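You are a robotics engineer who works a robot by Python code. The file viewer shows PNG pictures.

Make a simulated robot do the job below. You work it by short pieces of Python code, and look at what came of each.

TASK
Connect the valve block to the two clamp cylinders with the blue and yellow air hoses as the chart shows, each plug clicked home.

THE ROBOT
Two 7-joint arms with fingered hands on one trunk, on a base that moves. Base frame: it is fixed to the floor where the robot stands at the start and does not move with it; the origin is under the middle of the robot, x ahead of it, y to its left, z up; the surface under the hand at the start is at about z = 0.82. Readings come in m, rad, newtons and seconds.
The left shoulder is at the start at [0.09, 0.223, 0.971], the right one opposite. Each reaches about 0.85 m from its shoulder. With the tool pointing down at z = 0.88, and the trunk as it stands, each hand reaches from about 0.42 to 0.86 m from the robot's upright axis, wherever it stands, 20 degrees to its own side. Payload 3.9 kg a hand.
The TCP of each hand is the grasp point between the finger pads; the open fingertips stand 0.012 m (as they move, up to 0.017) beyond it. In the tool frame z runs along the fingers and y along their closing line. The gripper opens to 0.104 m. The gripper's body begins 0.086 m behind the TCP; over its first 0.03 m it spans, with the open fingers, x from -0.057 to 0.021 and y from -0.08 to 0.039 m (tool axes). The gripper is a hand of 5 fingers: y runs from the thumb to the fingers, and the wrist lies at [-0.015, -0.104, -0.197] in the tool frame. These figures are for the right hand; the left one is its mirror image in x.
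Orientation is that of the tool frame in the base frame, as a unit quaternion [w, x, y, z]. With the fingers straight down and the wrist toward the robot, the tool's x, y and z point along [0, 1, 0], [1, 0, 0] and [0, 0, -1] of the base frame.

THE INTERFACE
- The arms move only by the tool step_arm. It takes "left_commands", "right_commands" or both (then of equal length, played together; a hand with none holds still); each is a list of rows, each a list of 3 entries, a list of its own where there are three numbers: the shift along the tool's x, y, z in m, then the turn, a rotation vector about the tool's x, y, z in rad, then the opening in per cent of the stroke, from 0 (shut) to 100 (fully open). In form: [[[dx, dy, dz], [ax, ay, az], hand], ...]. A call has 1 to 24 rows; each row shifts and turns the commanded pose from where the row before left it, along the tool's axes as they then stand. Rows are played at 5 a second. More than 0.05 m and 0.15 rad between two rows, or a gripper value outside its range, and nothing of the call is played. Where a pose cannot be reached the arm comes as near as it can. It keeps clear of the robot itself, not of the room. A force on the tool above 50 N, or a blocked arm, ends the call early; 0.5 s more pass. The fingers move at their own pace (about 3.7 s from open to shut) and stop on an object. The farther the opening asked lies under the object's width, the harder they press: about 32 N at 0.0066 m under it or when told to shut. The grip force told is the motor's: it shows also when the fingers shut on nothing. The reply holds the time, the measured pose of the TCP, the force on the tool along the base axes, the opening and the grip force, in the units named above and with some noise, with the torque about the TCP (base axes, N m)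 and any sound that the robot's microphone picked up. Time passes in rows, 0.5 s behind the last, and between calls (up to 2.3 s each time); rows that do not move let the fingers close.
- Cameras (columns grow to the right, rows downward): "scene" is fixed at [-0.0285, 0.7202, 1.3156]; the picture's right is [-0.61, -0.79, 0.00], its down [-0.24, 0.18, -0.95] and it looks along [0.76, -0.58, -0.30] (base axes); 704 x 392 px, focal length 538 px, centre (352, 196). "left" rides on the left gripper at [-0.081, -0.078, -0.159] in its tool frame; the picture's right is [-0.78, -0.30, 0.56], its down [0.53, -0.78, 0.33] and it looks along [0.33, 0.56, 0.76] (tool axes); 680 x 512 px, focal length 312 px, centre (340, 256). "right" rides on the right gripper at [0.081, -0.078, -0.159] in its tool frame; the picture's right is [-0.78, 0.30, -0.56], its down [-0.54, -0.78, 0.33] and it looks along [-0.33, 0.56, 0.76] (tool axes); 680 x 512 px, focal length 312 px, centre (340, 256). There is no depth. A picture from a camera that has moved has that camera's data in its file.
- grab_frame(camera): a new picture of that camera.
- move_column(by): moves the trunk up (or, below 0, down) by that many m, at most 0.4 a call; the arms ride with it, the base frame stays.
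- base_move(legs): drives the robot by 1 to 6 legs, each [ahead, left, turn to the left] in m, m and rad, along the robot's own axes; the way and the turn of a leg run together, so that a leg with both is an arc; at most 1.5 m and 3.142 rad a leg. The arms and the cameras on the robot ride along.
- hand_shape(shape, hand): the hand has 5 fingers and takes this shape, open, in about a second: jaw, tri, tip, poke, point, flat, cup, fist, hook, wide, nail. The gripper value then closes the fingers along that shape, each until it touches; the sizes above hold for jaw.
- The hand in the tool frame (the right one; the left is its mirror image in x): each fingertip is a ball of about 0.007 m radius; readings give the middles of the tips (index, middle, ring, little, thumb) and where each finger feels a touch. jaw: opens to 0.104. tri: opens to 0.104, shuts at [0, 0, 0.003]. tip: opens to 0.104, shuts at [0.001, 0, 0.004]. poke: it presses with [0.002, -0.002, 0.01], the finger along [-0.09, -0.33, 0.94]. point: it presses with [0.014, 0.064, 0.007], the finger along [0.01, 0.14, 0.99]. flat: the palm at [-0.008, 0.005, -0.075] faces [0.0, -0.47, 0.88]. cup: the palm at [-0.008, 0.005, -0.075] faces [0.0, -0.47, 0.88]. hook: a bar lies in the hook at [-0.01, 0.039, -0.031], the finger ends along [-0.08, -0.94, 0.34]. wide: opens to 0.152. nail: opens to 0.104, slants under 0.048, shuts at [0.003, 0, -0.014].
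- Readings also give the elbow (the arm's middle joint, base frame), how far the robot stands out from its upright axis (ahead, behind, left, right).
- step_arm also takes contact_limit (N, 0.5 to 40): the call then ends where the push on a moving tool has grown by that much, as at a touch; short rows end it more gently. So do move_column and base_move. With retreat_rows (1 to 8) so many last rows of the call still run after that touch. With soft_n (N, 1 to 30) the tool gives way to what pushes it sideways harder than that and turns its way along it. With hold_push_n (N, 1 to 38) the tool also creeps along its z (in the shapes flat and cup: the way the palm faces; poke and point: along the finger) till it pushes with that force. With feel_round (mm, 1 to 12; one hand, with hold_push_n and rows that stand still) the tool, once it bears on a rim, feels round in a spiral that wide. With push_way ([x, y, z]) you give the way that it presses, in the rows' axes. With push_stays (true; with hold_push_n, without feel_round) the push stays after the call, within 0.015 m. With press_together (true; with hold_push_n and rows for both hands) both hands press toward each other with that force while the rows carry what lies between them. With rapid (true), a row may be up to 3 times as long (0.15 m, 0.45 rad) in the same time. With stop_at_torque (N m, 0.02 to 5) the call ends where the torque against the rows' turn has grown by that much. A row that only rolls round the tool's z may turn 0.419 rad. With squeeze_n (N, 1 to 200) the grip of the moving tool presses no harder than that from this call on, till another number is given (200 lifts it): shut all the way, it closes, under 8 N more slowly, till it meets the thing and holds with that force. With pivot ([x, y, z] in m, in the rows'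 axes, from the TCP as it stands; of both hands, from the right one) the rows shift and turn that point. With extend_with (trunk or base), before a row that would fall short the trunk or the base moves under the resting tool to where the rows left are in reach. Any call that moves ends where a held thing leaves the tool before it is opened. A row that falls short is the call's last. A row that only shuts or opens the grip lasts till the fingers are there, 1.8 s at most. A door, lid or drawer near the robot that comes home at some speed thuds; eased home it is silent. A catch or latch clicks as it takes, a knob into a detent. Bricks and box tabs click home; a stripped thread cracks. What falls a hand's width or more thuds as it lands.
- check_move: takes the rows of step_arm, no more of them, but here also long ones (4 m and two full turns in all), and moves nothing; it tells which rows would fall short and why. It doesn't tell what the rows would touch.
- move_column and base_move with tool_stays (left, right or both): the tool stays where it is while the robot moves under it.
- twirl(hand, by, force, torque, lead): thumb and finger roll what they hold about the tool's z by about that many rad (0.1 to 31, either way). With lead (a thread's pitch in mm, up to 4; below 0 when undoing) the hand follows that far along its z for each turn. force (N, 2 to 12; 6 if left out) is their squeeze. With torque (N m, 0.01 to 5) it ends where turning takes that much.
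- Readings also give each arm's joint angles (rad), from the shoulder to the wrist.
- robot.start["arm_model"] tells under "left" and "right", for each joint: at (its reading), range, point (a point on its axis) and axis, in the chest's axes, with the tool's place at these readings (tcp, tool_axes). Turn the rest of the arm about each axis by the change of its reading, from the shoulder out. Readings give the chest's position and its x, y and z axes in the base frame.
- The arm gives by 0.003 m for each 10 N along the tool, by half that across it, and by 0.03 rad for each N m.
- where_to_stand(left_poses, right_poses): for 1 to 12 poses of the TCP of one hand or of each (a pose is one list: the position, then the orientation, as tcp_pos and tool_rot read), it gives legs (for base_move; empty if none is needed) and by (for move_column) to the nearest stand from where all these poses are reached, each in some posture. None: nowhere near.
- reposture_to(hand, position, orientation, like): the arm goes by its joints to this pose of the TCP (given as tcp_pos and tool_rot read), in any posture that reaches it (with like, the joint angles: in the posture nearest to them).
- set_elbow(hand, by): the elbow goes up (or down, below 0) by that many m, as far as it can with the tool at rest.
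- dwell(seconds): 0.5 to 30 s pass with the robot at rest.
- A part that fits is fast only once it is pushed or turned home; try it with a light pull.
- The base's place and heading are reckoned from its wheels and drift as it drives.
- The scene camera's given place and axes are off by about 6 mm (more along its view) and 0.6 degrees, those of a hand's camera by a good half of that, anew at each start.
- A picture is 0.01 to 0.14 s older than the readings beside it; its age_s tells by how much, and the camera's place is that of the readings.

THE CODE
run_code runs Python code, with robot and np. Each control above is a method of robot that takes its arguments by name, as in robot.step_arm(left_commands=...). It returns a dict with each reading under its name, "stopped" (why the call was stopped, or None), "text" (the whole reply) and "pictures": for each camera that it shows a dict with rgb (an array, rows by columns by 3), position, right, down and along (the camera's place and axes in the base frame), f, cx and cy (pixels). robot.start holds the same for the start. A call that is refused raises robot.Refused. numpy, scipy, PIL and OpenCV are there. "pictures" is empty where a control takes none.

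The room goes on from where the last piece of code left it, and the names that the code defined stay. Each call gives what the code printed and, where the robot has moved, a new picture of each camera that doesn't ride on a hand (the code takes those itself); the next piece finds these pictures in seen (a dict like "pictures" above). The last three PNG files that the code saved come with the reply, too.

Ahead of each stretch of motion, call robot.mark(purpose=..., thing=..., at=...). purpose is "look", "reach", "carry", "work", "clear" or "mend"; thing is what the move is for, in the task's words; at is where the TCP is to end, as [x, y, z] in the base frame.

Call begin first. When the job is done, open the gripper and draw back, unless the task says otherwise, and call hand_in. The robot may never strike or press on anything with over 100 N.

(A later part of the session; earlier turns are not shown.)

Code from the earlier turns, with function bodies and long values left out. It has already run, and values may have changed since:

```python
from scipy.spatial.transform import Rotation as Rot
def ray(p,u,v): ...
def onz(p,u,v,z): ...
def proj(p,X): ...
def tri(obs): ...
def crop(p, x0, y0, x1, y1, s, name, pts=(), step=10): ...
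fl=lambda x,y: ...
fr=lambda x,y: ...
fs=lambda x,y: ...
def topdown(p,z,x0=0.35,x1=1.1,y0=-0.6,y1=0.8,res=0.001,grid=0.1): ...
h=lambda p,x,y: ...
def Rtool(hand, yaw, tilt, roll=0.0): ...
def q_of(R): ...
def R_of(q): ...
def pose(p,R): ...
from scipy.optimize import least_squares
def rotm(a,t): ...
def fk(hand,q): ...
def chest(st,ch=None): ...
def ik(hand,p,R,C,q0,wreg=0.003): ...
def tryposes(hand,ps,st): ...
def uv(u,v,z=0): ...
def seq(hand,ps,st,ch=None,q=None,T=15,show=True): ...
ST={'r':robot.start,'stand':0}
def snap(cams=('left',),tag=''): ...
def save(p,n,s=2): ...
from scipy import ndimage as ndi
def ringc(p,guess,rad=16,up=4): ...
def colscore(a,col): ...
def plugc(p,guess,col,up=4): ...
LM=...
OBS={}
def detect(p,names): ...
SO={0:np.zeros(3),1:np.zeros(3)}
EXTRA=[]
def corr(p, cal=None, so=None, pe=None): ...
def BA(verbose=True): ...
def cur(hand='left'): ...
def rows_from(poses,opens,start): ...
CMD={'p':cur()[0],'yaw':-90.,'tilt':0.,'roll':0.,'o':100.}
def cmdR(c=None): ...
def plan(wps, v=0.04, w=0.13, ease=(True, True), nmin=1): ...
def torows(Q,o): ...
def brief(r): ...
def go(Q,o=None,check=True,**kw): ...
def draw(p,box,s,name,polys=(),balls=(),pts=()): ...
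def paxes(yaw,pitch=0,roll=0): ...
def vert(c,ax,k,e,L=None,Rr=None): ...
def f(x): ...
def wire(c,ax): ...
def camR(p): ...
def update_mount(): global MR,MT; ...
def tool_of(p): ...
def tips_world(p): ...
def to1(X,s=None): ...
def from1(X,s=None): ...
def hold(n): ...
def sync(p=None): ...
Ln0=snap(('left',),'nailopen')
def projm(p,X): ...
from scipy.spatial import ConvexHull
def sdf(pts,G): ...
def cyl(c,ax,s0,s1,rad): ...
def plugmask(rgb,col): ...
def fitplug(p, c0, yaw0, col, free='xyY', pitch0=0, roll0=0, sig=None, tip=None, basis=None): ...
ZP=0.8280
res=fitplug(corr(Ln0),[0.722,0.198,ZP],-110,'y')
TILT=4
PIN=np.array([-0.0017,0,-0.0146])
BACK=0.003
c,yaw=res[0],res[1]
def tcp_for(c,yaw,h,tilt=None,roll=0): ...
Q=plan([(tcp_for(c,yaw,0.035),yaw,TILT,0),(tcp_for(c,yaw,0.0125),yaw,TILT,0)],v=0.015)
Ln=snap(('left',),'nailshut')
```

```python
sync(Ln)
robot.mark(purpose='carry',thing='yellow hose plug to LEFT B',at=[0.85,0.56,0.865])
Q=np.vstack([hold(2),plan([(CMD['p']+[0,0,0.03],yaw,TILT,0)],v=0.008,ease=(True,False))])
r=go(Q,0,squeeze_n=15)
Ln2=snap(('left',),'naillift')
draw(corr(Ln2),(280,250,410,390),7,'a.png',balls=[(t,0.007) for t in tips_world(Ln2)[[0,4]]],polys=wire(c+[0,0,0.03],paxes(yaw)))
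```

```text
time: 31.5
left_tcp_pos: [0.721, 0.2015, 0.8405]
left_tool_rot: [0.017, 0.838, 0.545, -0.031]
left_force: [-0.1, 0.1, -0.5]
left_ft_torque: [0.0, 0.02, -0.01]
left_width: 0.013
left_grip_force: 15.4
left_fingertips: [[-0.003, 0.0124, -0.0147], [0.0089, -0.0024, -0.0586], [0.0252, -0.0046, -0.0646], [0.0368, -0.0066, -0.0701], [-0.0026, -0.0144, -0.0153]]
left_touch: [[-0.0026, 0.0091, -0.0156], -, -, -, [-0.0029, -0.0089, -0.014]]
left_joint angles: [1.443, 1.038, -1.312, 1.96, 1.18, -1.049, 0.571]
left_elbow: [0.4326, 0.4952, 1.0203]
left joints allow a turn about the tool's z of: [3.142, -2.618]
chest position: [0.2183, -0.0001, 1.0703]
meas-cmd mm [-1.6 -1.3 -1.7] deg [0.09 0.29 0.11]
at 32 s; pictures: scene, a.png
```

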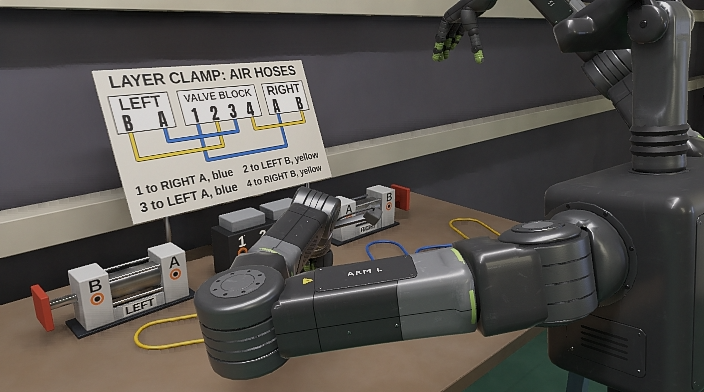

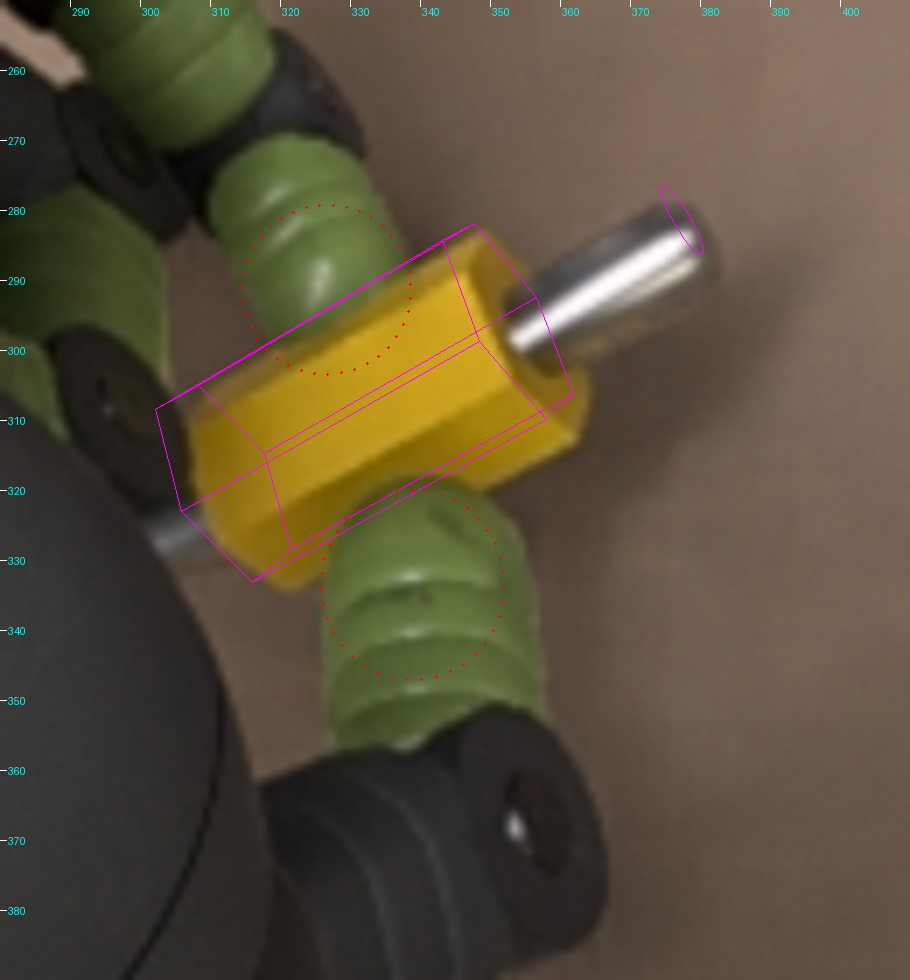

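```python
TH=5.69
PINH=np.array([-0.0028,-0.0005,-0.015])
def tcp_at(P_,yaw,tilt=None,roll=0): return from1(P_)-Rtool('left',yaw,TILT if tilt is None else tilt,roll)@PINH
CMD['p']=CMD['p']+np.array([-0.001,-0.001,-0.001])
N=uv(1,0)
wp=[(tcp_at([0.715,0.29,0.915],-60),-60,TILT,0),(tcp_at([0.715,0.46,0.915],-10),-10,TILT,0),(tcp_at(LM['LB']-N*0.125+[0,0,0.004],TH),TH,TILT,0)]
Q=plan(wp,v=0.03,w=0.13);print(len(Q))
r=go(Q,0)
Lp,Sp=snap(('left','scene'),'preLB');save(Lp,'a.png')
```

```text
20
time: 36.3
left_tcp_pos: [0.7416, 0.551, 0.8676]
left_tool_rot: [0.031, -0.05, 0.998, 0.002]
left_force: [-0.1, 0.2, 0.1]
left_ft_torque: [0.0, 0.0, 0.0]
left_width: 0.0122
left_grip_force: 14.8
left_fingertips: [[-0.0046, 0.0125, -0.0146], [0.0089, -0.0024, -0.0586], [0.025, -0.0042, -0.0648], [0.0365, -0.0051, -0.0711], [-0.0033, -0.0131, -0.0155]]
left_touch: [[-0.0036, 0.0088, -0.0156], -, -, -, [-0.0028, -0.0074, -0.0144]]
left_joint angles: [1.541, 1.079, -1.297, 1.353, 0.82, -1.812, 1.841]
left_elbow: [0.4243, 0.502, 1.0389]
left joints allow a turn about the tool's z of: [2.967, -1.047]
chest position: [0.2183, 0.0008, 1.0689]
meas-cmd mm [ 1.   1.3 -0.8] deg [0.01 0.44 0.05]
at 36 s; pictures: scene, a.png
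```

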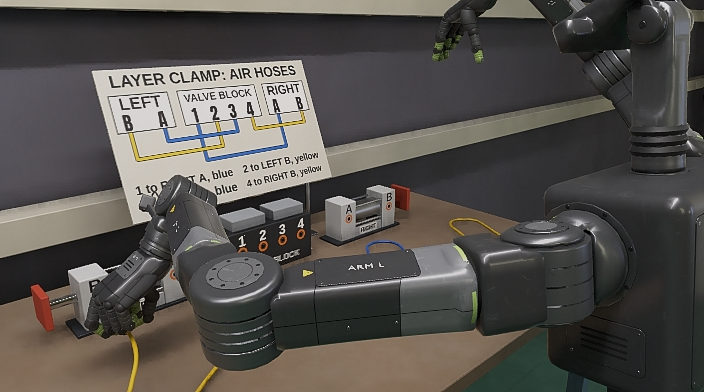

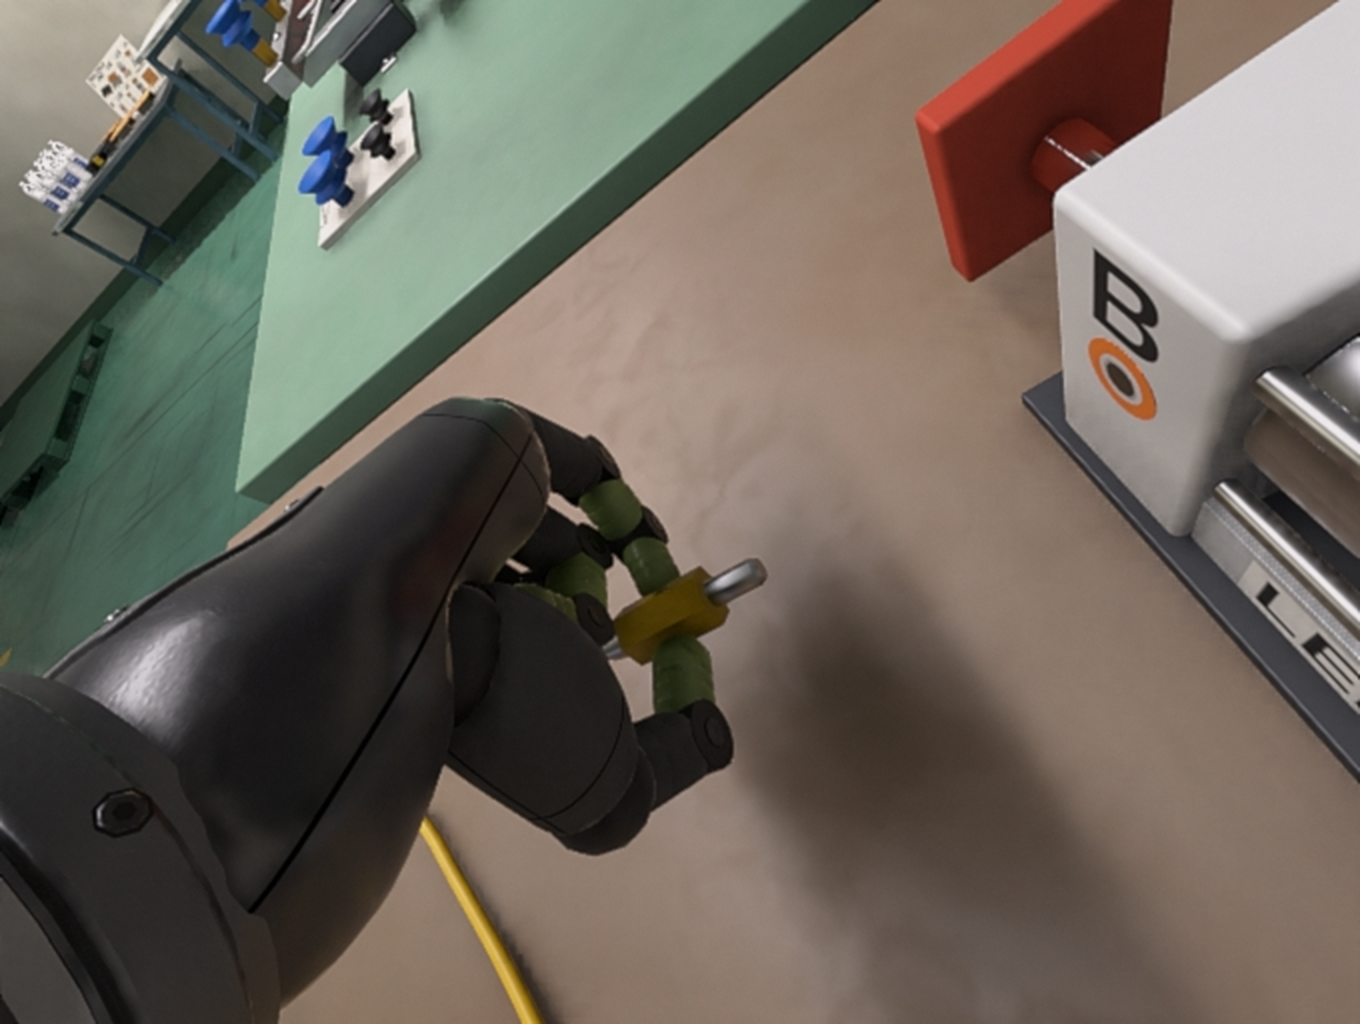

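```python
update_mount();detect(corr(Lp),['LB']);BA()
Lc=corr(Lp)
draw(Lc,(290,265,400,345),10,'a.png',balls=[(t,0.007) for t in tips_world(Lp)[[0,4]]])
draw(corr(Ln2),(290,265,400,345),10,'b.png')
crop(Sp,60,270,240,392,6,'c.png')
```

```text
22 left {'LB': [6.0, -0.8]}
1 [0.8959 0.2764 0.8792] [1.5 1.2 1.2] u 0.9187 v 0.1869
2 [0.9008 0.2266 0.8792] [1.6 1.2 1.2] u 0.9187 v 0.1369
3 [0.9057 0.1769 0.8792] [1.7 1.2 1.2] u 0.9187 v 0.0869
4 [0.9106 0.1271 0.8792] [1.7 1.2 1.2] u 0.9187 v 0.0369
B1l [0.5872 0.1027 0.8284] [1.5 1.1 1. ] u 0.5945 v 0.0444
B1r [0.5539 0.0302 0.8284] [1.6 1.1 1. ] u 0.5541 v -0.0244
B2f [ 0.6452 -0.4137  0.8281] [2.7 2.2 1. ] u 0.6013 v -0.4752
B2n [ 0.5714 -0.372   0.8282] [3.7 4.8 1.1] u 0.5320 v -0.4264
LA [0.8822 0.4216 0.8795] [1.2 1.5 1.4] u 0.9194 v 0.3328
LB [0.8684 0.5616 0.8795] [1.2 1.4 1.4] u 0.9195 v 0.4734
RA [ 0.9248 -0.0174  0.8795] [1.9 1.3 1.3] u 0.9186 v -0.1083
RB [ 0.9386 -0.157   0.8795] [2.3 1.4 1.3] u 0.9186 v -0.2486
Y1f [0.7254 0.1969 0.8281] [1.5 0.9 0.5] u 0.7413 v 0.1245
Y1n [0.651  0.2252 0.8281] [1.3 0.9 1. ] u 0.6700 v 0.1600
Y2l [ 0.5714 -0.1815  0.8282] [2.2 1.7 1.1] u 0.5508 v -0.2368
Y2r [ 0.5418 -0.2604  0.8284] [2.3 1.8 1. ] u 0.5135 v -0.3125
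left [ 0.6 -0.1  5.2  6.8 -2.6 -0.9] [1.4 1.1 1.2 2.5 2.4 2.8]
right [-1.2  0.3  5.1 -3.5 -4.1  1.7] [2.1 2.  1.6 3.3 3.2 2.9]
scene [  6.3  -1.7 -12.6   2.8   6.3   1. ] [3.9 3.7 2.4 3.5 3.9 2.6]
stands {1: array([0., 0., 0.]), 0: array([ 0.7, -0.2,  1.5])} yaw 5.65 [0.9187 0.8792 0.8282] [4.2 1.8 1.2 0.8]
rms 0.22 {}
pose err max [0.0005 0.0006 0.0005 0.0009 0.0015 0.0009]
at 36 s; pictures: a.png, b.png, c.png
```

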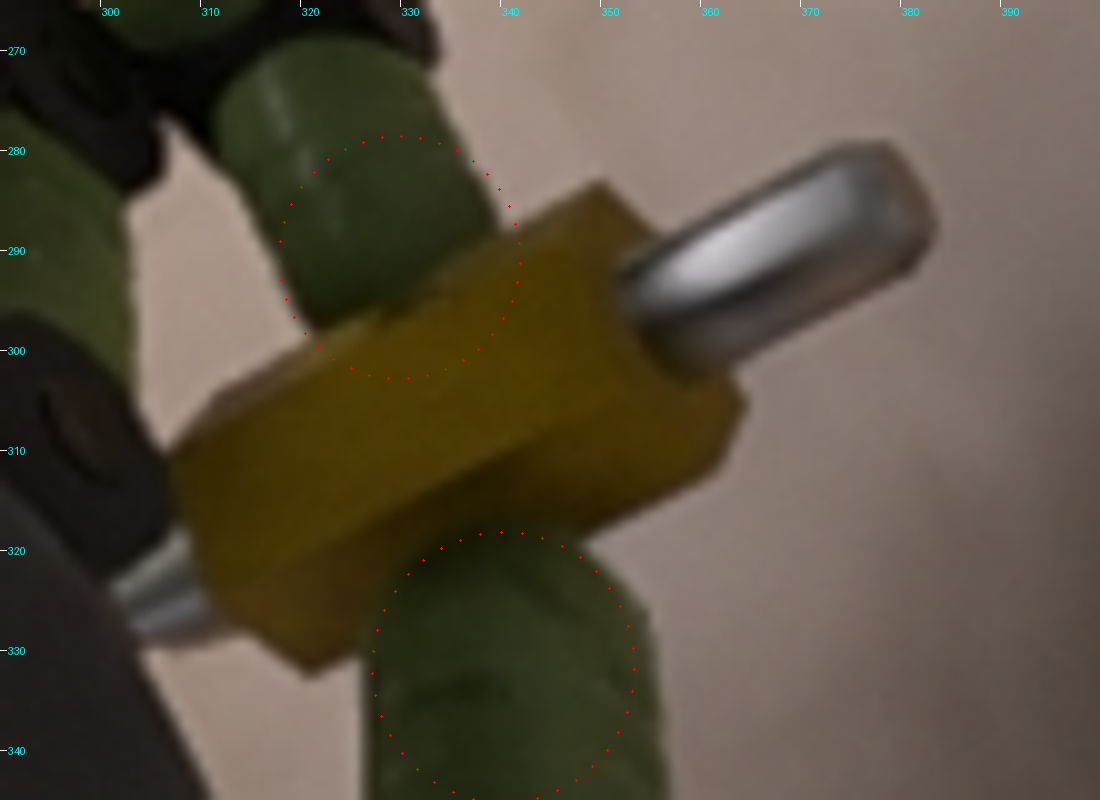

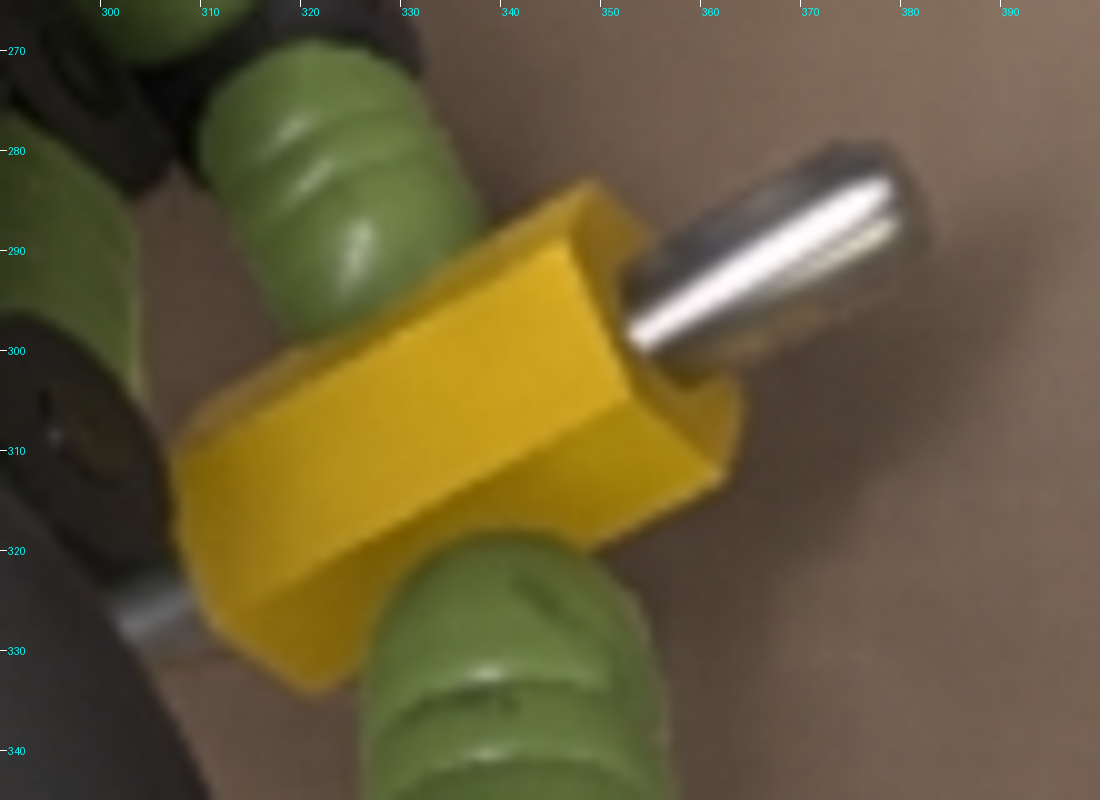

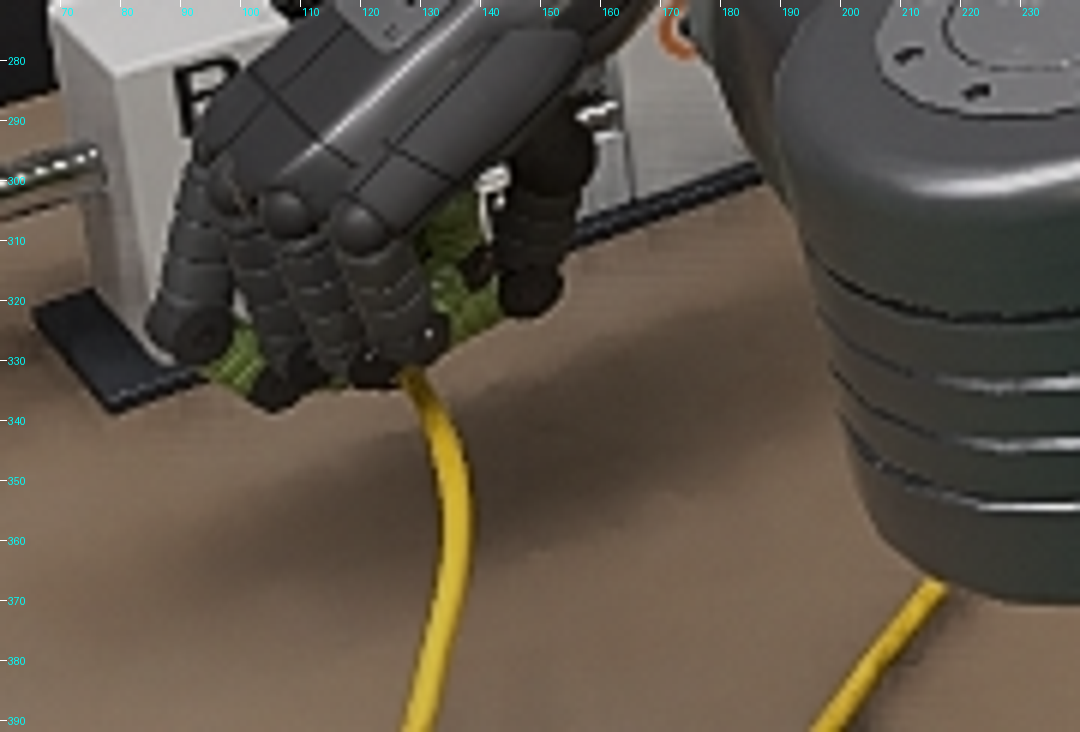

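```python
def fitheld(p,corn,tip,org=(290,265),s=10,roll0=15):
    q=corr(p);t,R=tool_of(p);t=to1(t,p['stand']);R=rotm([0,0,1],SO[p['stand']][2])@R
    tips=np.array(p['r']['left_fingertips'])[[0,4]].mean(0)
    yaw0=np.degrees(np.arctan2(-R[1,0],-R[0,0]))
    def mod(x): return t+R@x[:3]*1e-3,paxes(yaw0+x[3],x[4],x[5])
    def f(x):
        c,ax=mod(x);r=[]
        for k,e,u,v in corn: r+=list((proj(q,vert(c,ax,k,e))-np.array([u,v])/s-org)/0.5)
        r+=list((proj(q,c+ax[0]*0.0298)-np.array(tip)/s-org)/0.5)
        return r+[(x[1]-tips[1]*1e3)/1.0,(x[2]+15.3)/0.8,x[4]/4]
    sol=least_squares(f,[-5,0,-15,0,0,roll0],loss='soft_l1');c,ax=mod(sol.x)
    sd=np.sqrt(np.diag(np.linalg.inv(sol.jac.T@sol.jac)))
    tipw=c+ax[0]*0.0298
    print('centre(tool mm), dyaw, pitch, roll',sol.x.round(1),'sd',sd.round(1),'tip tool',(R.T@(tipw-t)*1e3).round(1),'res',np.abs(sol.fun).max().round(1))
    return dict(c=c,ax=ax,tip=tipw,tip_tool=R.T@(tipw-t),x=sol.x)
H1=fitheld(Ln2,[(0,1,590,180),(1,1,567,242),(2,1,632,398),(3,1,724,478),(4,1,746,400),(1,-1,170,465),(2,-1,222,632),(3,-1,315,693)],(898,188))
H=fitheld(Lp,[(0,1,600,180),(3,1,720,470),(4,1,748,400),(0,-1,215,397),(3,-1,310,678)],(902,186))
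TH=np.degrees(ST['g'][0]);N=uv(1,0);V=uv(0,1)
d=LM['LB']-H['tip'];print('tip->port u,v,z',d@N,d@V,d[2])
o=onz(corr(Lp),*OBS[(Lp['id'],'LB')],LM['LB'][2]);print((o-LM['LB']).round(4))
print(tool_of(Lp)[0],cur()[0],CMD['p'])
draw(corr(Lp),(290,265,400,345),8,'a.png',polys=wire(H['c'],H['ax']))
```

```text
centre(tool mm), dyaw, pitch, roll [ -4.2   0.6 -14.6  -2.    2.5  14.3] sd [0.5 0.5 0.9 0.6 1.  1.2] tip tool [-34.   -0.4 -13.8] res 2.6
centre(tool mm), dyaw, pitch, roll [ -4.6   0.9 -14.9  -3.    2.8  10.1] sd [0.4 0.5 0.8 0.7 1.2 1.8] tip tool [-34.3  -0.7 -14.5] res 1.4
tip->port u,v,z 0.09278161791405347 -0.0019431341377970728 -0.005037817298753522
[ 0.0001 -0.      0.    ]
[0.74262619 0.55182543 0.86788821] [0.7416 0.551  0.8676] [0.74062031 0.54972615 0.86839406]
at 36 s; pictures: a.png
```

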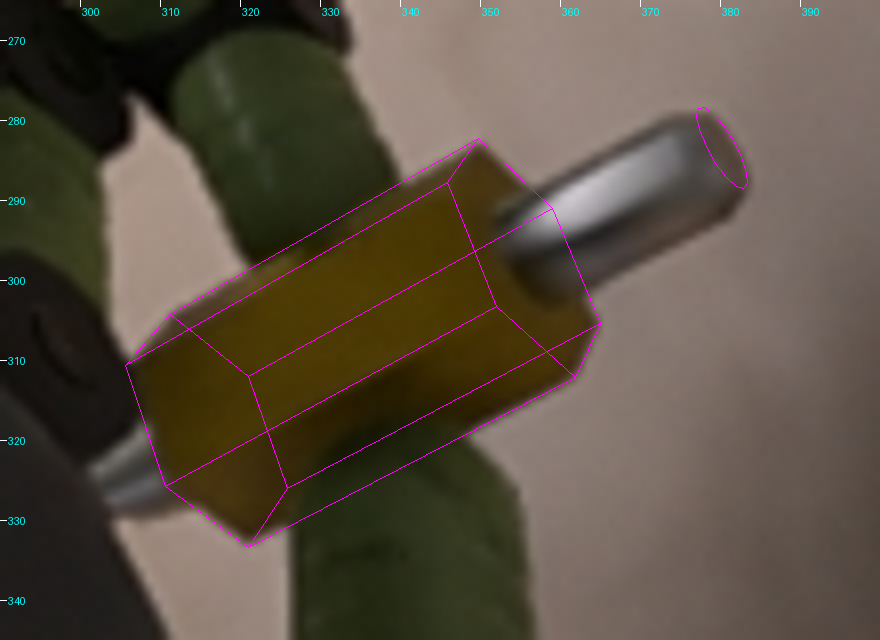

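```python
def aim(H,port,stand_off,dyaw,adj=(0,0,0),tilt=None,roll=None):
    # commanded TCP that puts the plug's tip stand_off before the port
    yawn=TH-np.degrees(SO[ST['stand']][2])-dyaw;tilt=CMD['tilt'] if tilt is None else tilt;roll=CMD['roll'] if roll is None else roll
    tip_cmd=CMD['p']+cmdR()@H['tip_tool']
    d=from1(LM[port]-N*stand_off+uv(*adj))-from1(H['tip'])
    return tip_cmd+d-Rtool('left',yawn,tilt,roll)@H['tip_tool'],yawn,tilt,roll
def tipinfo(H,port,p=None):
    t,R=cur()
    if p is not None: t=(t+tool_of(p)[0])/2
    d=to1(t+R@H['tip_tool'])-LM[port];F=np.array(ST['r'].get('left_mean force',ST['r']['left_force']))
    print('TIP rel. port (in, left, up) mm',np.round([d@N*1e3,d@V*1e3,d[2]*1e3],1),'force',np.round([F@N,F@V,F[2]],1))
w=aim(H,'LB',0.006,-2.3,adj=(0,-0.0003,0.0006))
r=go(plan([w],v=0.025),0);tipinfo(H,'LB')
robot.mark(purpose='work',thing='yellow hose plug into LEFT B',at=list(w[0]+N*0.022))
P0=CMD['p'].copy()
r=go(plan([(w[0]+N*0.022,)+w[1:]],v=0.002,ease=(False,False)),0,contact_limit=5)
Li,Si=snap(('left','scene'),'insLB');tipinfo(H,'LB',Li)
draw(corr(Li),(280,240,420,370),7,'a.png')
```

```text
time: 38.0
left_tcp_pos: [0.828, 0.5552, 0.863]
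left_tool_rot: [0.029, -0.07, 0.997, 0.001]
left_force: [-0.3, 0.0, -0.4]
left_ft_torque: [-0.03, -0.03, -0.02]
left_width: 0.0122
left_grip_force: 14.8
left_fingertips: [[-0.0046, 0.0125, -0.0146], [0.0089, -0.0024, -0.0586], [0.025, -0.0042, -0.0648], [0.0365, -0.0051, -0.0711], [-0.0033, -0.0131, -0.0155]]
left_touch: [[-0.0042, 0.0091, -0.0159], -, -, -, [-0.0026, -0.008, -0.0141]]
left_joint angles: [1.618, 0.73, -1.3, 0.74, 0.721, -1.665, 1.669]
left_elbow: [0.5131, 0.4254, 1.0417]
left joints allow a turn about the tool's z of: [2.269, -0.175]
chest position: [0.2183, 0.0001, 1.0697]
meas-cmd mm [ 0.7  0.5 -1. ] deg [-0.21  0.65  0.08]
TIP rel. port (in, left, up) mm [-7.4 -1.7  0. ] force [-0.3  0.  -0.4]
time: 40.7
left_tcp_pos: [0.8424, 0.5579, 0.8626]
left_tool_rot: [0.031, -0.07, 0.997, 0.003]
left_force: [1.7, 0.4, 0.9]
left_ft_torque: [-0.01, 0.0, -0.07]
left_width: 0.0123
left_grip_force: 14.9
left_fingertips: [[-0.0046, 0.0125, -0.0146], [0.0089, -0.0024, -0.0586], [0.025, -0.0042, -0.0648], [0.0365, -0.0051, -0.0711], [-0.005, -0.0137, -0.0147]]
left_touch: [[-0.0035, 0.0089, -0.0159], -, -, -, [-0.0055, -0.0082, -0.0139]]
left_joint angles: [1.634, 0.656, -1.3, 0.595, 0.702, -1.609, 1.623]
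left_elbow: [0.5253, 0.4087, 1.0462]
left joints allow a turn about the tool's z of: [2.094, 0.0]
chest position: [0.2184, 0.0002, 1.0697]
stopped in row 10 (left hand): the force on the tool changed by as much as was asked; the commanded pose now lies on the row's line, as far along as the tool got
meas-cmd mm [-6.8  1.  -1.4] deg [0.03 0.44 0.09]
TIP rel. port (in, left, up) mm [ 6.9 -1.1 -0.3] force [1.7 0.2 0.9]
at 41 s; pictures: scene, a.png
```

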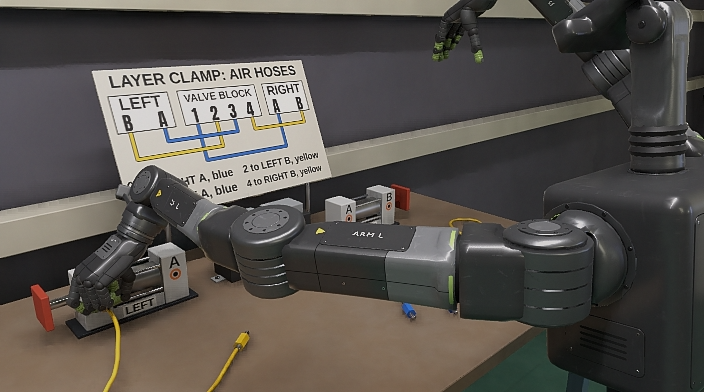

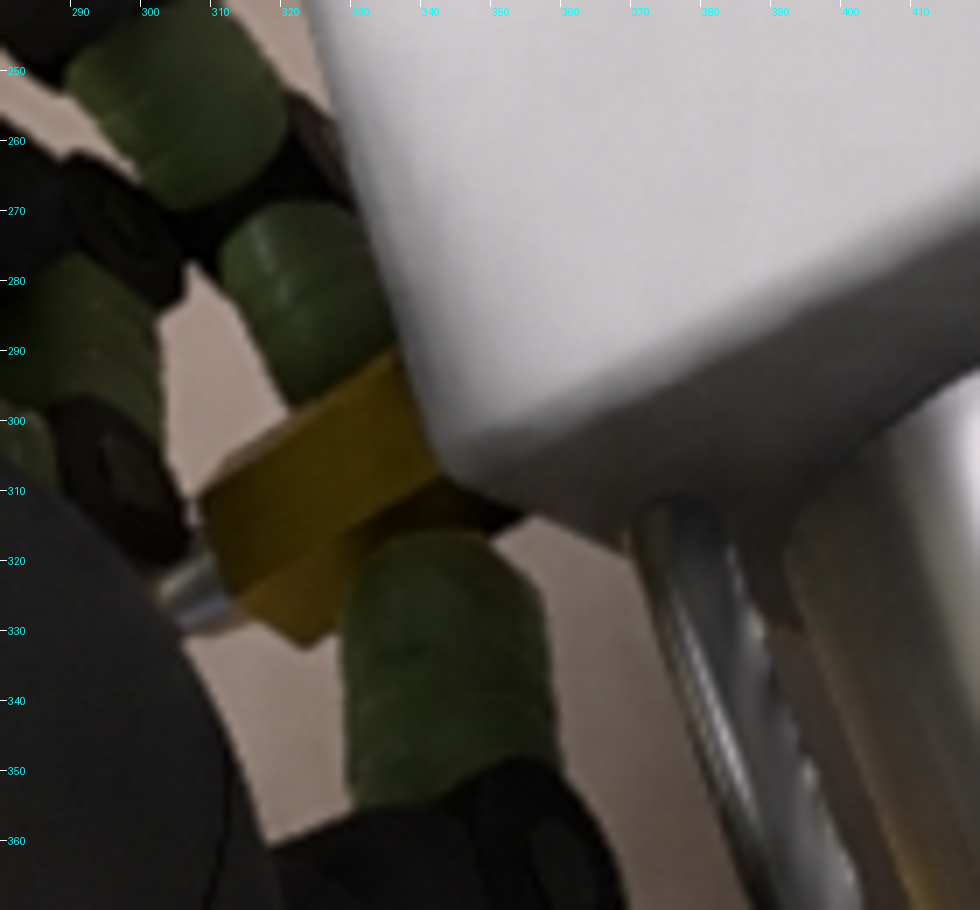

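```python
def sync_line(P0,dirn,p=None,off=0.001):
    t=cur()[0] if p is None else (cur()[0]+tool_of(p)[0])/2
    CMD['p']=P0+dirn*((t-P0)@dirn-off)
sync_line(P0,N,Li)
r=go(plan([(CMD['p']+N*0.017,)+w[1:]],v=0.0015,ease=(False,False)),0,contact_limit=22,squeeze_n=22)
Li,Si=snap(('left','scene'),'insLB');tipinfo(H,'LB',Li)
draw(corr(Li),(280,240,420,370),7,'a.png')
```

```text
time: 43.6
left_tcp_pos: [0.8552, 0.5605, 0.8629]
left_tool_rot: [0.031, -0.075, 0.997, 0.002]
left_force: [-14.1, -2.4, 1.2]
left_ft_torque: [0.07, -0.24, 0.07]
left_width: 0.0107
left_grip_force: 22.1
left_fingertips: [[-0.0028, 0.0123, -0.0138], [0.0089, -0.0024, -0.0586], [0.025, -0.0042, -0.0648], [0.0365, -0.0051, -0.0711], [0.0011, -0.0122, -0.0158]]
left_touch: [[-0.0033, 0.0082, -0.0153], -, -, -, [0.0009, -0.0085, -0.0158]]
left_joint angles: [1.688, 0.463, -1.306, 0.188, 0.682, -1.459, 1.494]
left_elbow: [0.5563, 0.3496, 1.0616]
left joints allow a turn about the tool's z of: [2.094, 0.0]
chest position: [0.2162, -0.0001, 1.0694]
heard: snap
meas-cmd mm [-3.1  2.7 -1.1] deg [-0.1   0.43  0.66]
TIP rel. port (in, left, up) mm [19.5  0.9 -0.2] force [-14.3  -1.    1.2]
at 44 s; pictures: scene, a.png
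```

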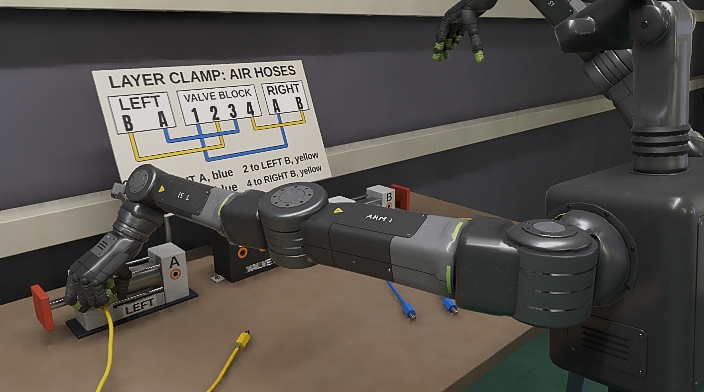

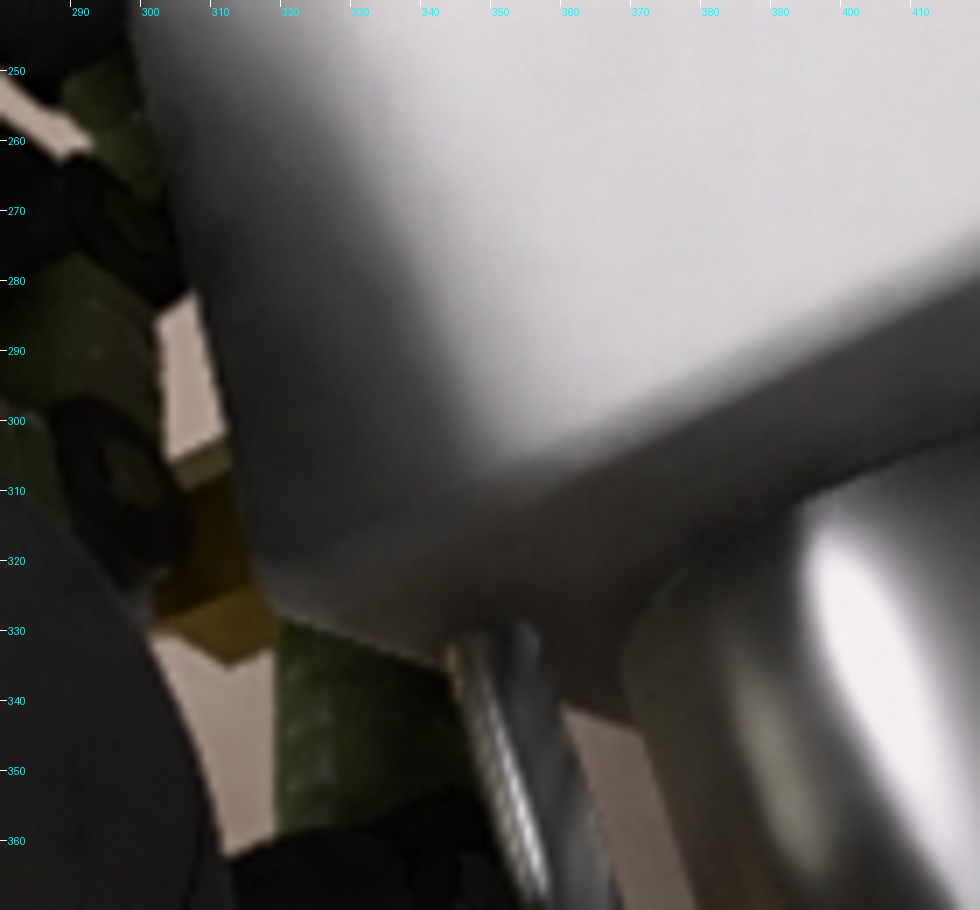

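```python
r=go(plan([(CMD['p']-N*0.0125,)+w[1:]],v=0.003,ease=(False,False)),0)
Li=snap(('left',),'pullLB');tipinfo(H,'LB',Li)
draw(corr(Li),(280,270,400,360),6,'a.png')
Sc=corr(Si)
c0=onz(Sc,242,340,ZP);print(c0)
res=fitplug(Sc,c0,-60,'y');print(res)
draw(Sc,(200,310,290,392),8,'b.png',polys=wire(res[0],paxes(*res[1:4])))
```

```text
time: 45.0
left_tcp_pos: [0.8504, 0.5563, 0.8636]
left_tool_rot: [0.032, -0.067, 0.997, 0.002]
left_force: [12.5, 5.4, -0.6]
left_ft_torque: [-0.1, 0.21, -0.04]
left_width: 0.0106
left_grip_force: 22.4
left_fingertips: [[-0.0044, 0.0121, -0.0141], [0.0089, -0.0024, -0.0586], [0.025, -0.0042, -0.0648], [0.0365, -0.0051, -0.0711], [-0.0032, -0.0128, -0.0156]]
left_touch: [[-0.0043, 0.0083, -0.0156], -, -, -, [-0.0031, -0.0083, -0.0139]]
left_joint angles: [1.644, 0.623, -1.292, 0.532, 0.689, -1.585, 1.597]
left_elbow: [0.5336, 0.3939, 1.0498]
left joints allow a turn about the tool's z of: [2.094, 0.0]
chest position: [0.2207, 0.0015, 1.0705]
meas-cmd mm [ 4.6 -0.3 -0.4] deg [-0.06  0.32 -0.26]
TIP rel. port (in, left, up) mm [14.8 -2.7  0.1] force [13.   4.1 -0.6]
[0.68039725 0.39035887 0.828     ]
(array([0.67621065, 0.39143851, 0.828     ]), np.float64(-48.07973394277458), np.float64(0.0), np.float64(0.0), 0.1466739587742352, np.float64(-0.0718917029602267))
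at 45 s; pictures: scene, a.png, b.png
```

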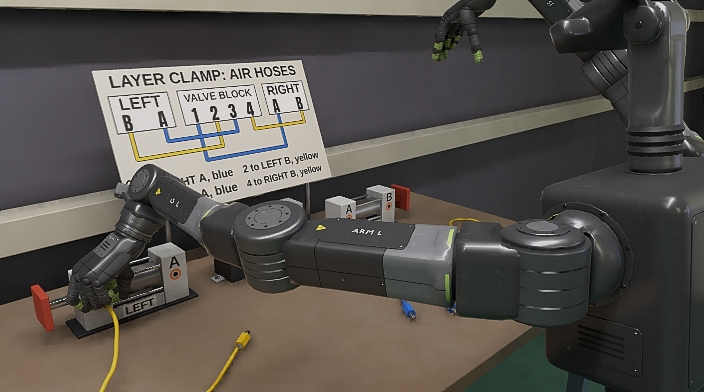

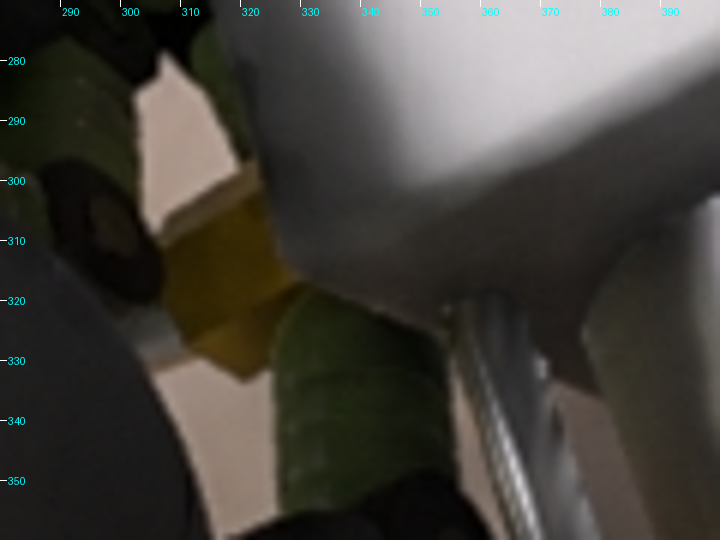

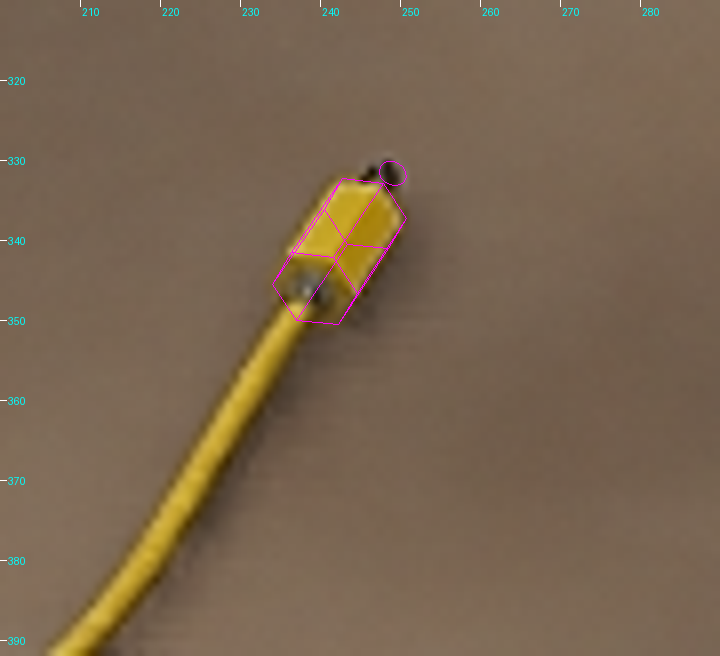

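```python
c,yaw=res[0],res[1]+1
TILT=8;BACK=0.0047
robot.mark(purpose='clear',thing='yellow hose plug in LEFT B',at=list(CMD['p']-N*0.02+[0,0,0.04]))
Q=hold(2);Q[:,:3]+=N*0.004
r=go(Q,[0,28])
robot.mark(purpose='reach',thing='other plug of the yellow hose',at=list(tcp_for(c,yaw,0.007)))
y0=CMD['yaw']
Q=plan([(CMD['p']-N*0.012+[0,0,0.022],y0,4,0),(CMD['p']-N*0.06+[0,-0.03,0.045],y0-12,6,0),(tcp_for(c,yaw,0.065)-paxes(yaw)[0]*0.015,yaw,TILT,0)],v=0.035)
r=go(Q,28)
La,Sa=snap(('left','scene'),'overY1n')
res=fitplug(corr(La),c,yaw,'y');print(res)
def showfit(p,res,name='a.png',rad=50,s=7):
    q=corr(p);g=proj(q,res[0]).astype(int);draw(q,(g[0]-rad,g[1]-int(rad*.8),g[0]+rad,g[1]+int(rad*.8)),s,name,polys=wire(res[0],paxes(*res[1:4])))
showfit(La,res)
crop(Sa,50,250,170,350,6,'b.png')
```

```text
time: 46.7
left_tcp_pos: [0.8494, 0.5566, 0.8635]
left_tool_rot: [0.031, -0.071, 0.997, 0.002]
left_force: [-0.7, -0.2, 1.8]
left_ft_torque: [0.05, 0.01, 0.03]
left_width: 0.0296
left_grip_force: 0.0
left_fingertips: [[-0.0014, 0.0218, -0.0149], [0.0089, -0.0042, -0.0482], [0.0246, -0.0076, -0.0553], [0.0352, -0.0076, -0.063], [-0.0009, -0.0222, -0.0147]]
left_touch: [-, [0.009, 0.0056, -0.024], -, -, -]
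left_joint angles: [1.648, 0.599, -1.293, 0.483, 0.686, -1.571, 1.585]
left_elbow: [0.5359, 0.3916, 1.0479]
left joints allow a turn about the tool's z of: [2.094, 0.0]
chest position: [0.2193, -0.0002, 1.0697]
meas-cmd mm [-0.4 -0.4 -0.5] deg [-0.09  0.43  0.2 ]
time: 49.3
left_tcp_pos: [0.6603, 0.4058, 0.8707]
left_tool_rot: [0.062, 0.398, 0.915, -0.027]
left_force: [1.1, 0.7, -0.2]
left_ft_torque: [-0.03, 0.0, -0.02]
left_width: 0.0296
left_grip_force: 0.0
left_fingertips: [[-0.0014, 0.0218, -0.0149], [0.0092, -0.0038, -0.0473], [0.0254, -0.0063, -0.0546], [0.0357, -0.0078, -0.0623], [-0.0009, -0.0222, -0.0147]]
left_joint angles: [1.391, 1.449, -1.215, 2.164, 0.92, -1.433, 1.536]
left_elbow: [0.3157, 0.5418, 1.0534]
left joints allow a turn about the tool's z of: [4.014, -1.745]
chest position: [0.2167, 0.0017, 1.07]
meas-cmd mm [-2.7  0.2  0.4] deg [0.18 0.17 0.06]
(array([0.67674401, 0.38887861, 0.828     ]), np.float64(-47.659829542062546), np.float64(0.0), np.float64(0.0), 0.12571249382314081, np.float64(0.14234765214207704))
at 49 s; pictures: scene, a.png, b.png
```

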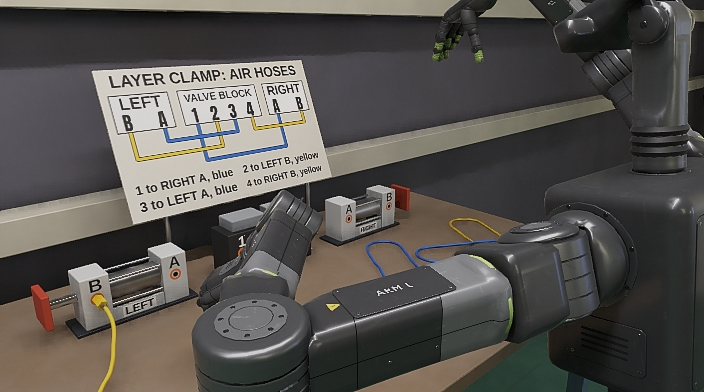

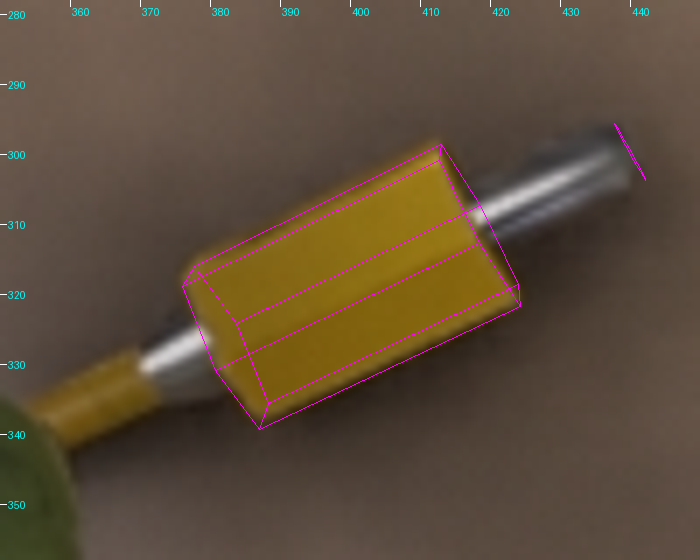

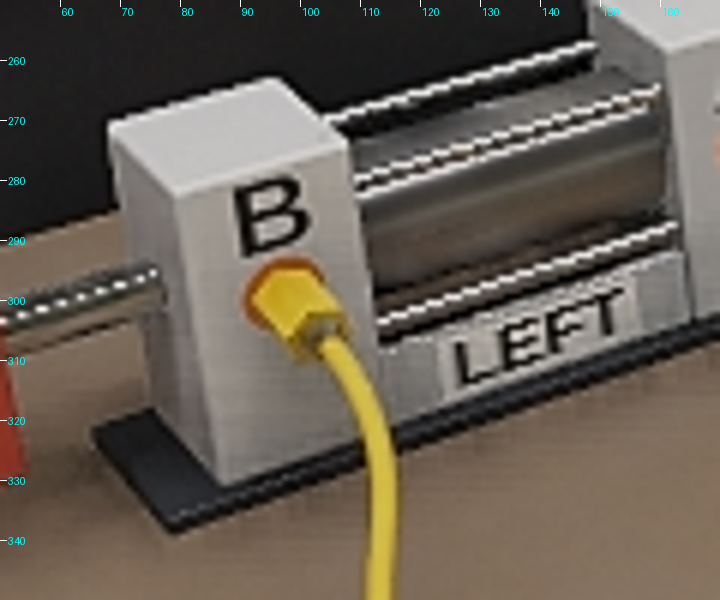

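```python
def rest(tag,wt=0.6):
    p=snap(('left',),tag);d=tool_of(p)[0]-CMD['p'];print('cam-cmd mm',(d*1e3).round(1));CMD['p']=CMD['p']+wt*d;return p
def pinch(c,yaw):
    ys=yaw-np.degrees(SO[ST['stand']][2])
    r=go(plan([(tcp_for(c,ys,0.028),ys,TILT,0),(tcp_for(c,ys,0.0095),ys,TILT,0)],v=0.018),28)
    r=go(hold(4),28,hold_push_n=3)
    r=go(hold(2),0,hold_push_n=3,squeeze_n=5)
    p=snap(('left',),'shut');CMD['p'][2]=(cur()[0][2]+tool_of(p)[0][2])/2-0.0007
    draw(corr(p),(280,255,410,365),7,'a.png',balls=[(t,0.007) for t in tips_world(p)[[0,4]]],polys=wire(c,paxes(yaw)))
    return p
def brief(r):
    p,R=cur();ft=r['left_fingertips']
    print('t',r['time'],'tcp',r['left_tcp_pos'],'m-c',((p-CMD['p'])*1e3).round(1),np.degrees(Rot.from_matrix(R@cmdR().T).as_rotvec()).round(1),'F',r['left_force'],'w',r['left_width'],'grip',r['left_grip_force'],'idx',ft[0],'th',ft[4],'q',r['left_joint angles'],'el',r['left_elbow'],'chest',r['chest position'])
    for l in r['text'].split('\n'):
        if l.startswith('left_touch') or not l.startswith(('right_','trunk','robot x','stands','chest','left_','time','left joints')): print('   ',l)
La=rest('overY1n')
res=fitplug(corr(La),res[0],res[1],'y');print(res)
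c,yaw=res[:2]
Ln=pinch(c,yaw)
```

```text
cam-cmd mm [-2.2  0.5  0.5]
(array([0.67673291, 0.38888461, 0.828     ]), np.float64(-47.68188846911478), np.float64(0.0), np.float64(0.0), 0.12482402062107269, np.float64(0.14172419886171925))
t 51.7 tcp [0.674, 0.3917, 0.8139] m-c [ 0.2 -0.4 -0.9] [0.1 0.2 0.3] F [0.3, -0.6, -0.4] w 0.0296 grip 0.1 idx [-0.0014, 0.0218, -0.0149] th [-0.0009, -0.0222, -0.0147] q [1.279, 1.379, -1.274, 2.124, 0.782, -1.351, 1.627] el [0.3299, 0.5411, 1.0329] chest [0.217, 0.0016, 1.07]
t 52.7 tcp [0.6754, 0.392, 0.8132] m-c [ 1.6 -0.1 -1.6] [-0.1  0.1  0.2] F [-0.3, 0.3, 3.9] w 0.0297 grip 0.0 idx [-0.0014, 0.0218, -0.0149] th [-0.0009, -0.0222, -0.0147] q [1.274, 1.375, -1.276, 2.119, 0.775, -1.346, 1.63] el [0.3339, 0.5398, 1.0319] chest [0.2165, 0.0013, 1.0701]
    left_touch: [[-0.0016, 0.0214, -0.0072], -, -, -, [0.0018, -0.0247, -0.0084]]
t 54.4 tcp [0.6753, 0.3916, 0.8131] m-c [ 1.5 -0.5 -1.7] [-0.1  0.  -0. ] F [-0.7, 0.7, 2.6] w 0.0128 grip 5.1 idx [-0.0033, 0.0126, -0.0142] th [-0.0019, -0.0152, -0.0161] q [1.272, 1.379, -1.274, 2.121, 0.777, -1.339, 1.627] el [0.331, 0.5398, 1.0363] chest [0.2167, 0.0014, 1.0701]
    left_touch: [[-0.0034, 0.0099, -0.0118], -, -, -, [-0.002, -0.0089, -0.0154]]
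at 54 s; pictures: scene, a.png
```

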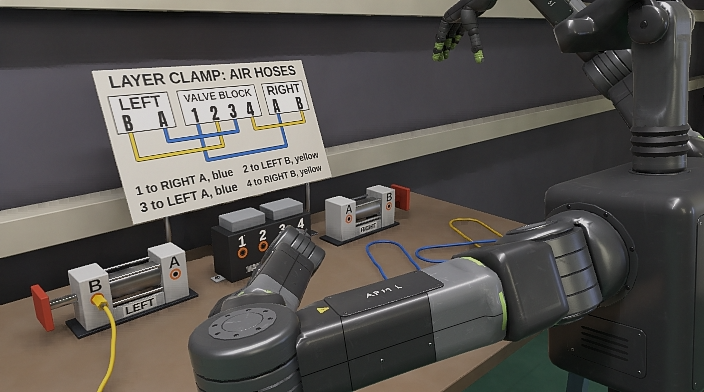

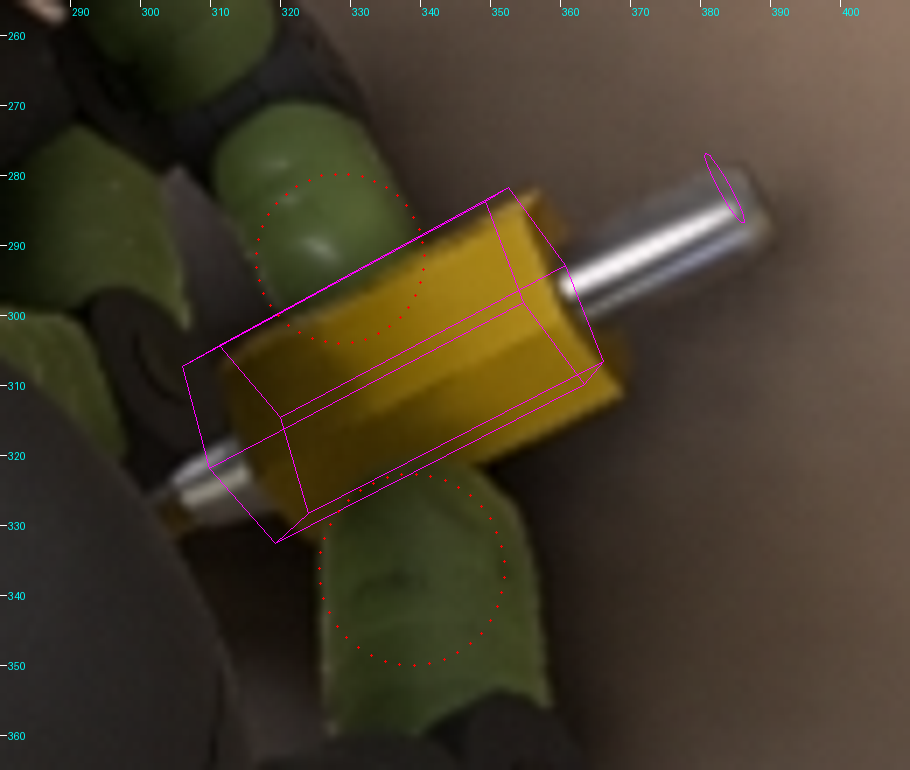

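```python
def carry(port,vias=(),dyaw=2,v=0.03,w=0.13,roll=0,standoff=0.125,run=True):
    yE=TH-np.degrees(SO[ST['stand']][2])+dyaw
    wp=[(CMD['p']+[0,0,0.028],CMD['yaw'],TILT,0)]+[(tcp_at(p,y),y,TILT,0) for p,y in vias]+[(tcp_at(LM[port]-N*standoff+[0,0,0.004],yE,roll=roll),yE,TILT,roll)]
    Q0=hold(3);Q0[1,2]+=0.003;Q0[2,2]+=0.010
    p0=CMD['p'].copy();CMD['p']=Q0[-1,:3].copy();Q=plan(wp,v=v,w=w);CMD['p']=p0
    Q=np.vstack([Q0,Q]);print('rows',len(Q))
    if not run: return Q
    return go(Q,0,squeeze_n=15)
robot.mark(purpose='carry',thing='yellow hose plug to valve port 2',at=list(tcp_at(LM['2']-N*0.04,TH)))
r=carry('2',vias=[([0.715,0.30,0.89],-20)])
Lp,Sp=snap(('left','scene'),'pre2');save(Lp,'a.png',1)
draw(corr(Lp),(290,265,400,345),10,'b.png')
```

```text
rows 13
t 58.2 tcp [0.7759, 0.2167, 0.8685] m-c [0.3 1.9 0.6] [-0.2  0.3 -0.1] F [0.5, 0.7, 1.2] w 0.0108 grip 15.0 idx [-0.0036, 0.0114, -0.0144] th [-0.0022, -0.0134, -0.0149] q [1.813, 0.443, -1.716, 1.422, 1.253, -1.993, 2.646] el [0.5588, 0.344, 1.0901] chest [0.2195, 0.0001, 1.0692]
    left_touch: [[-0.0038, 0.0082, -0.015], -, -, -, [-0.0024, -0.0096, -0.0141]]
at 58 s; pictures: scene, a.png, b.png
```

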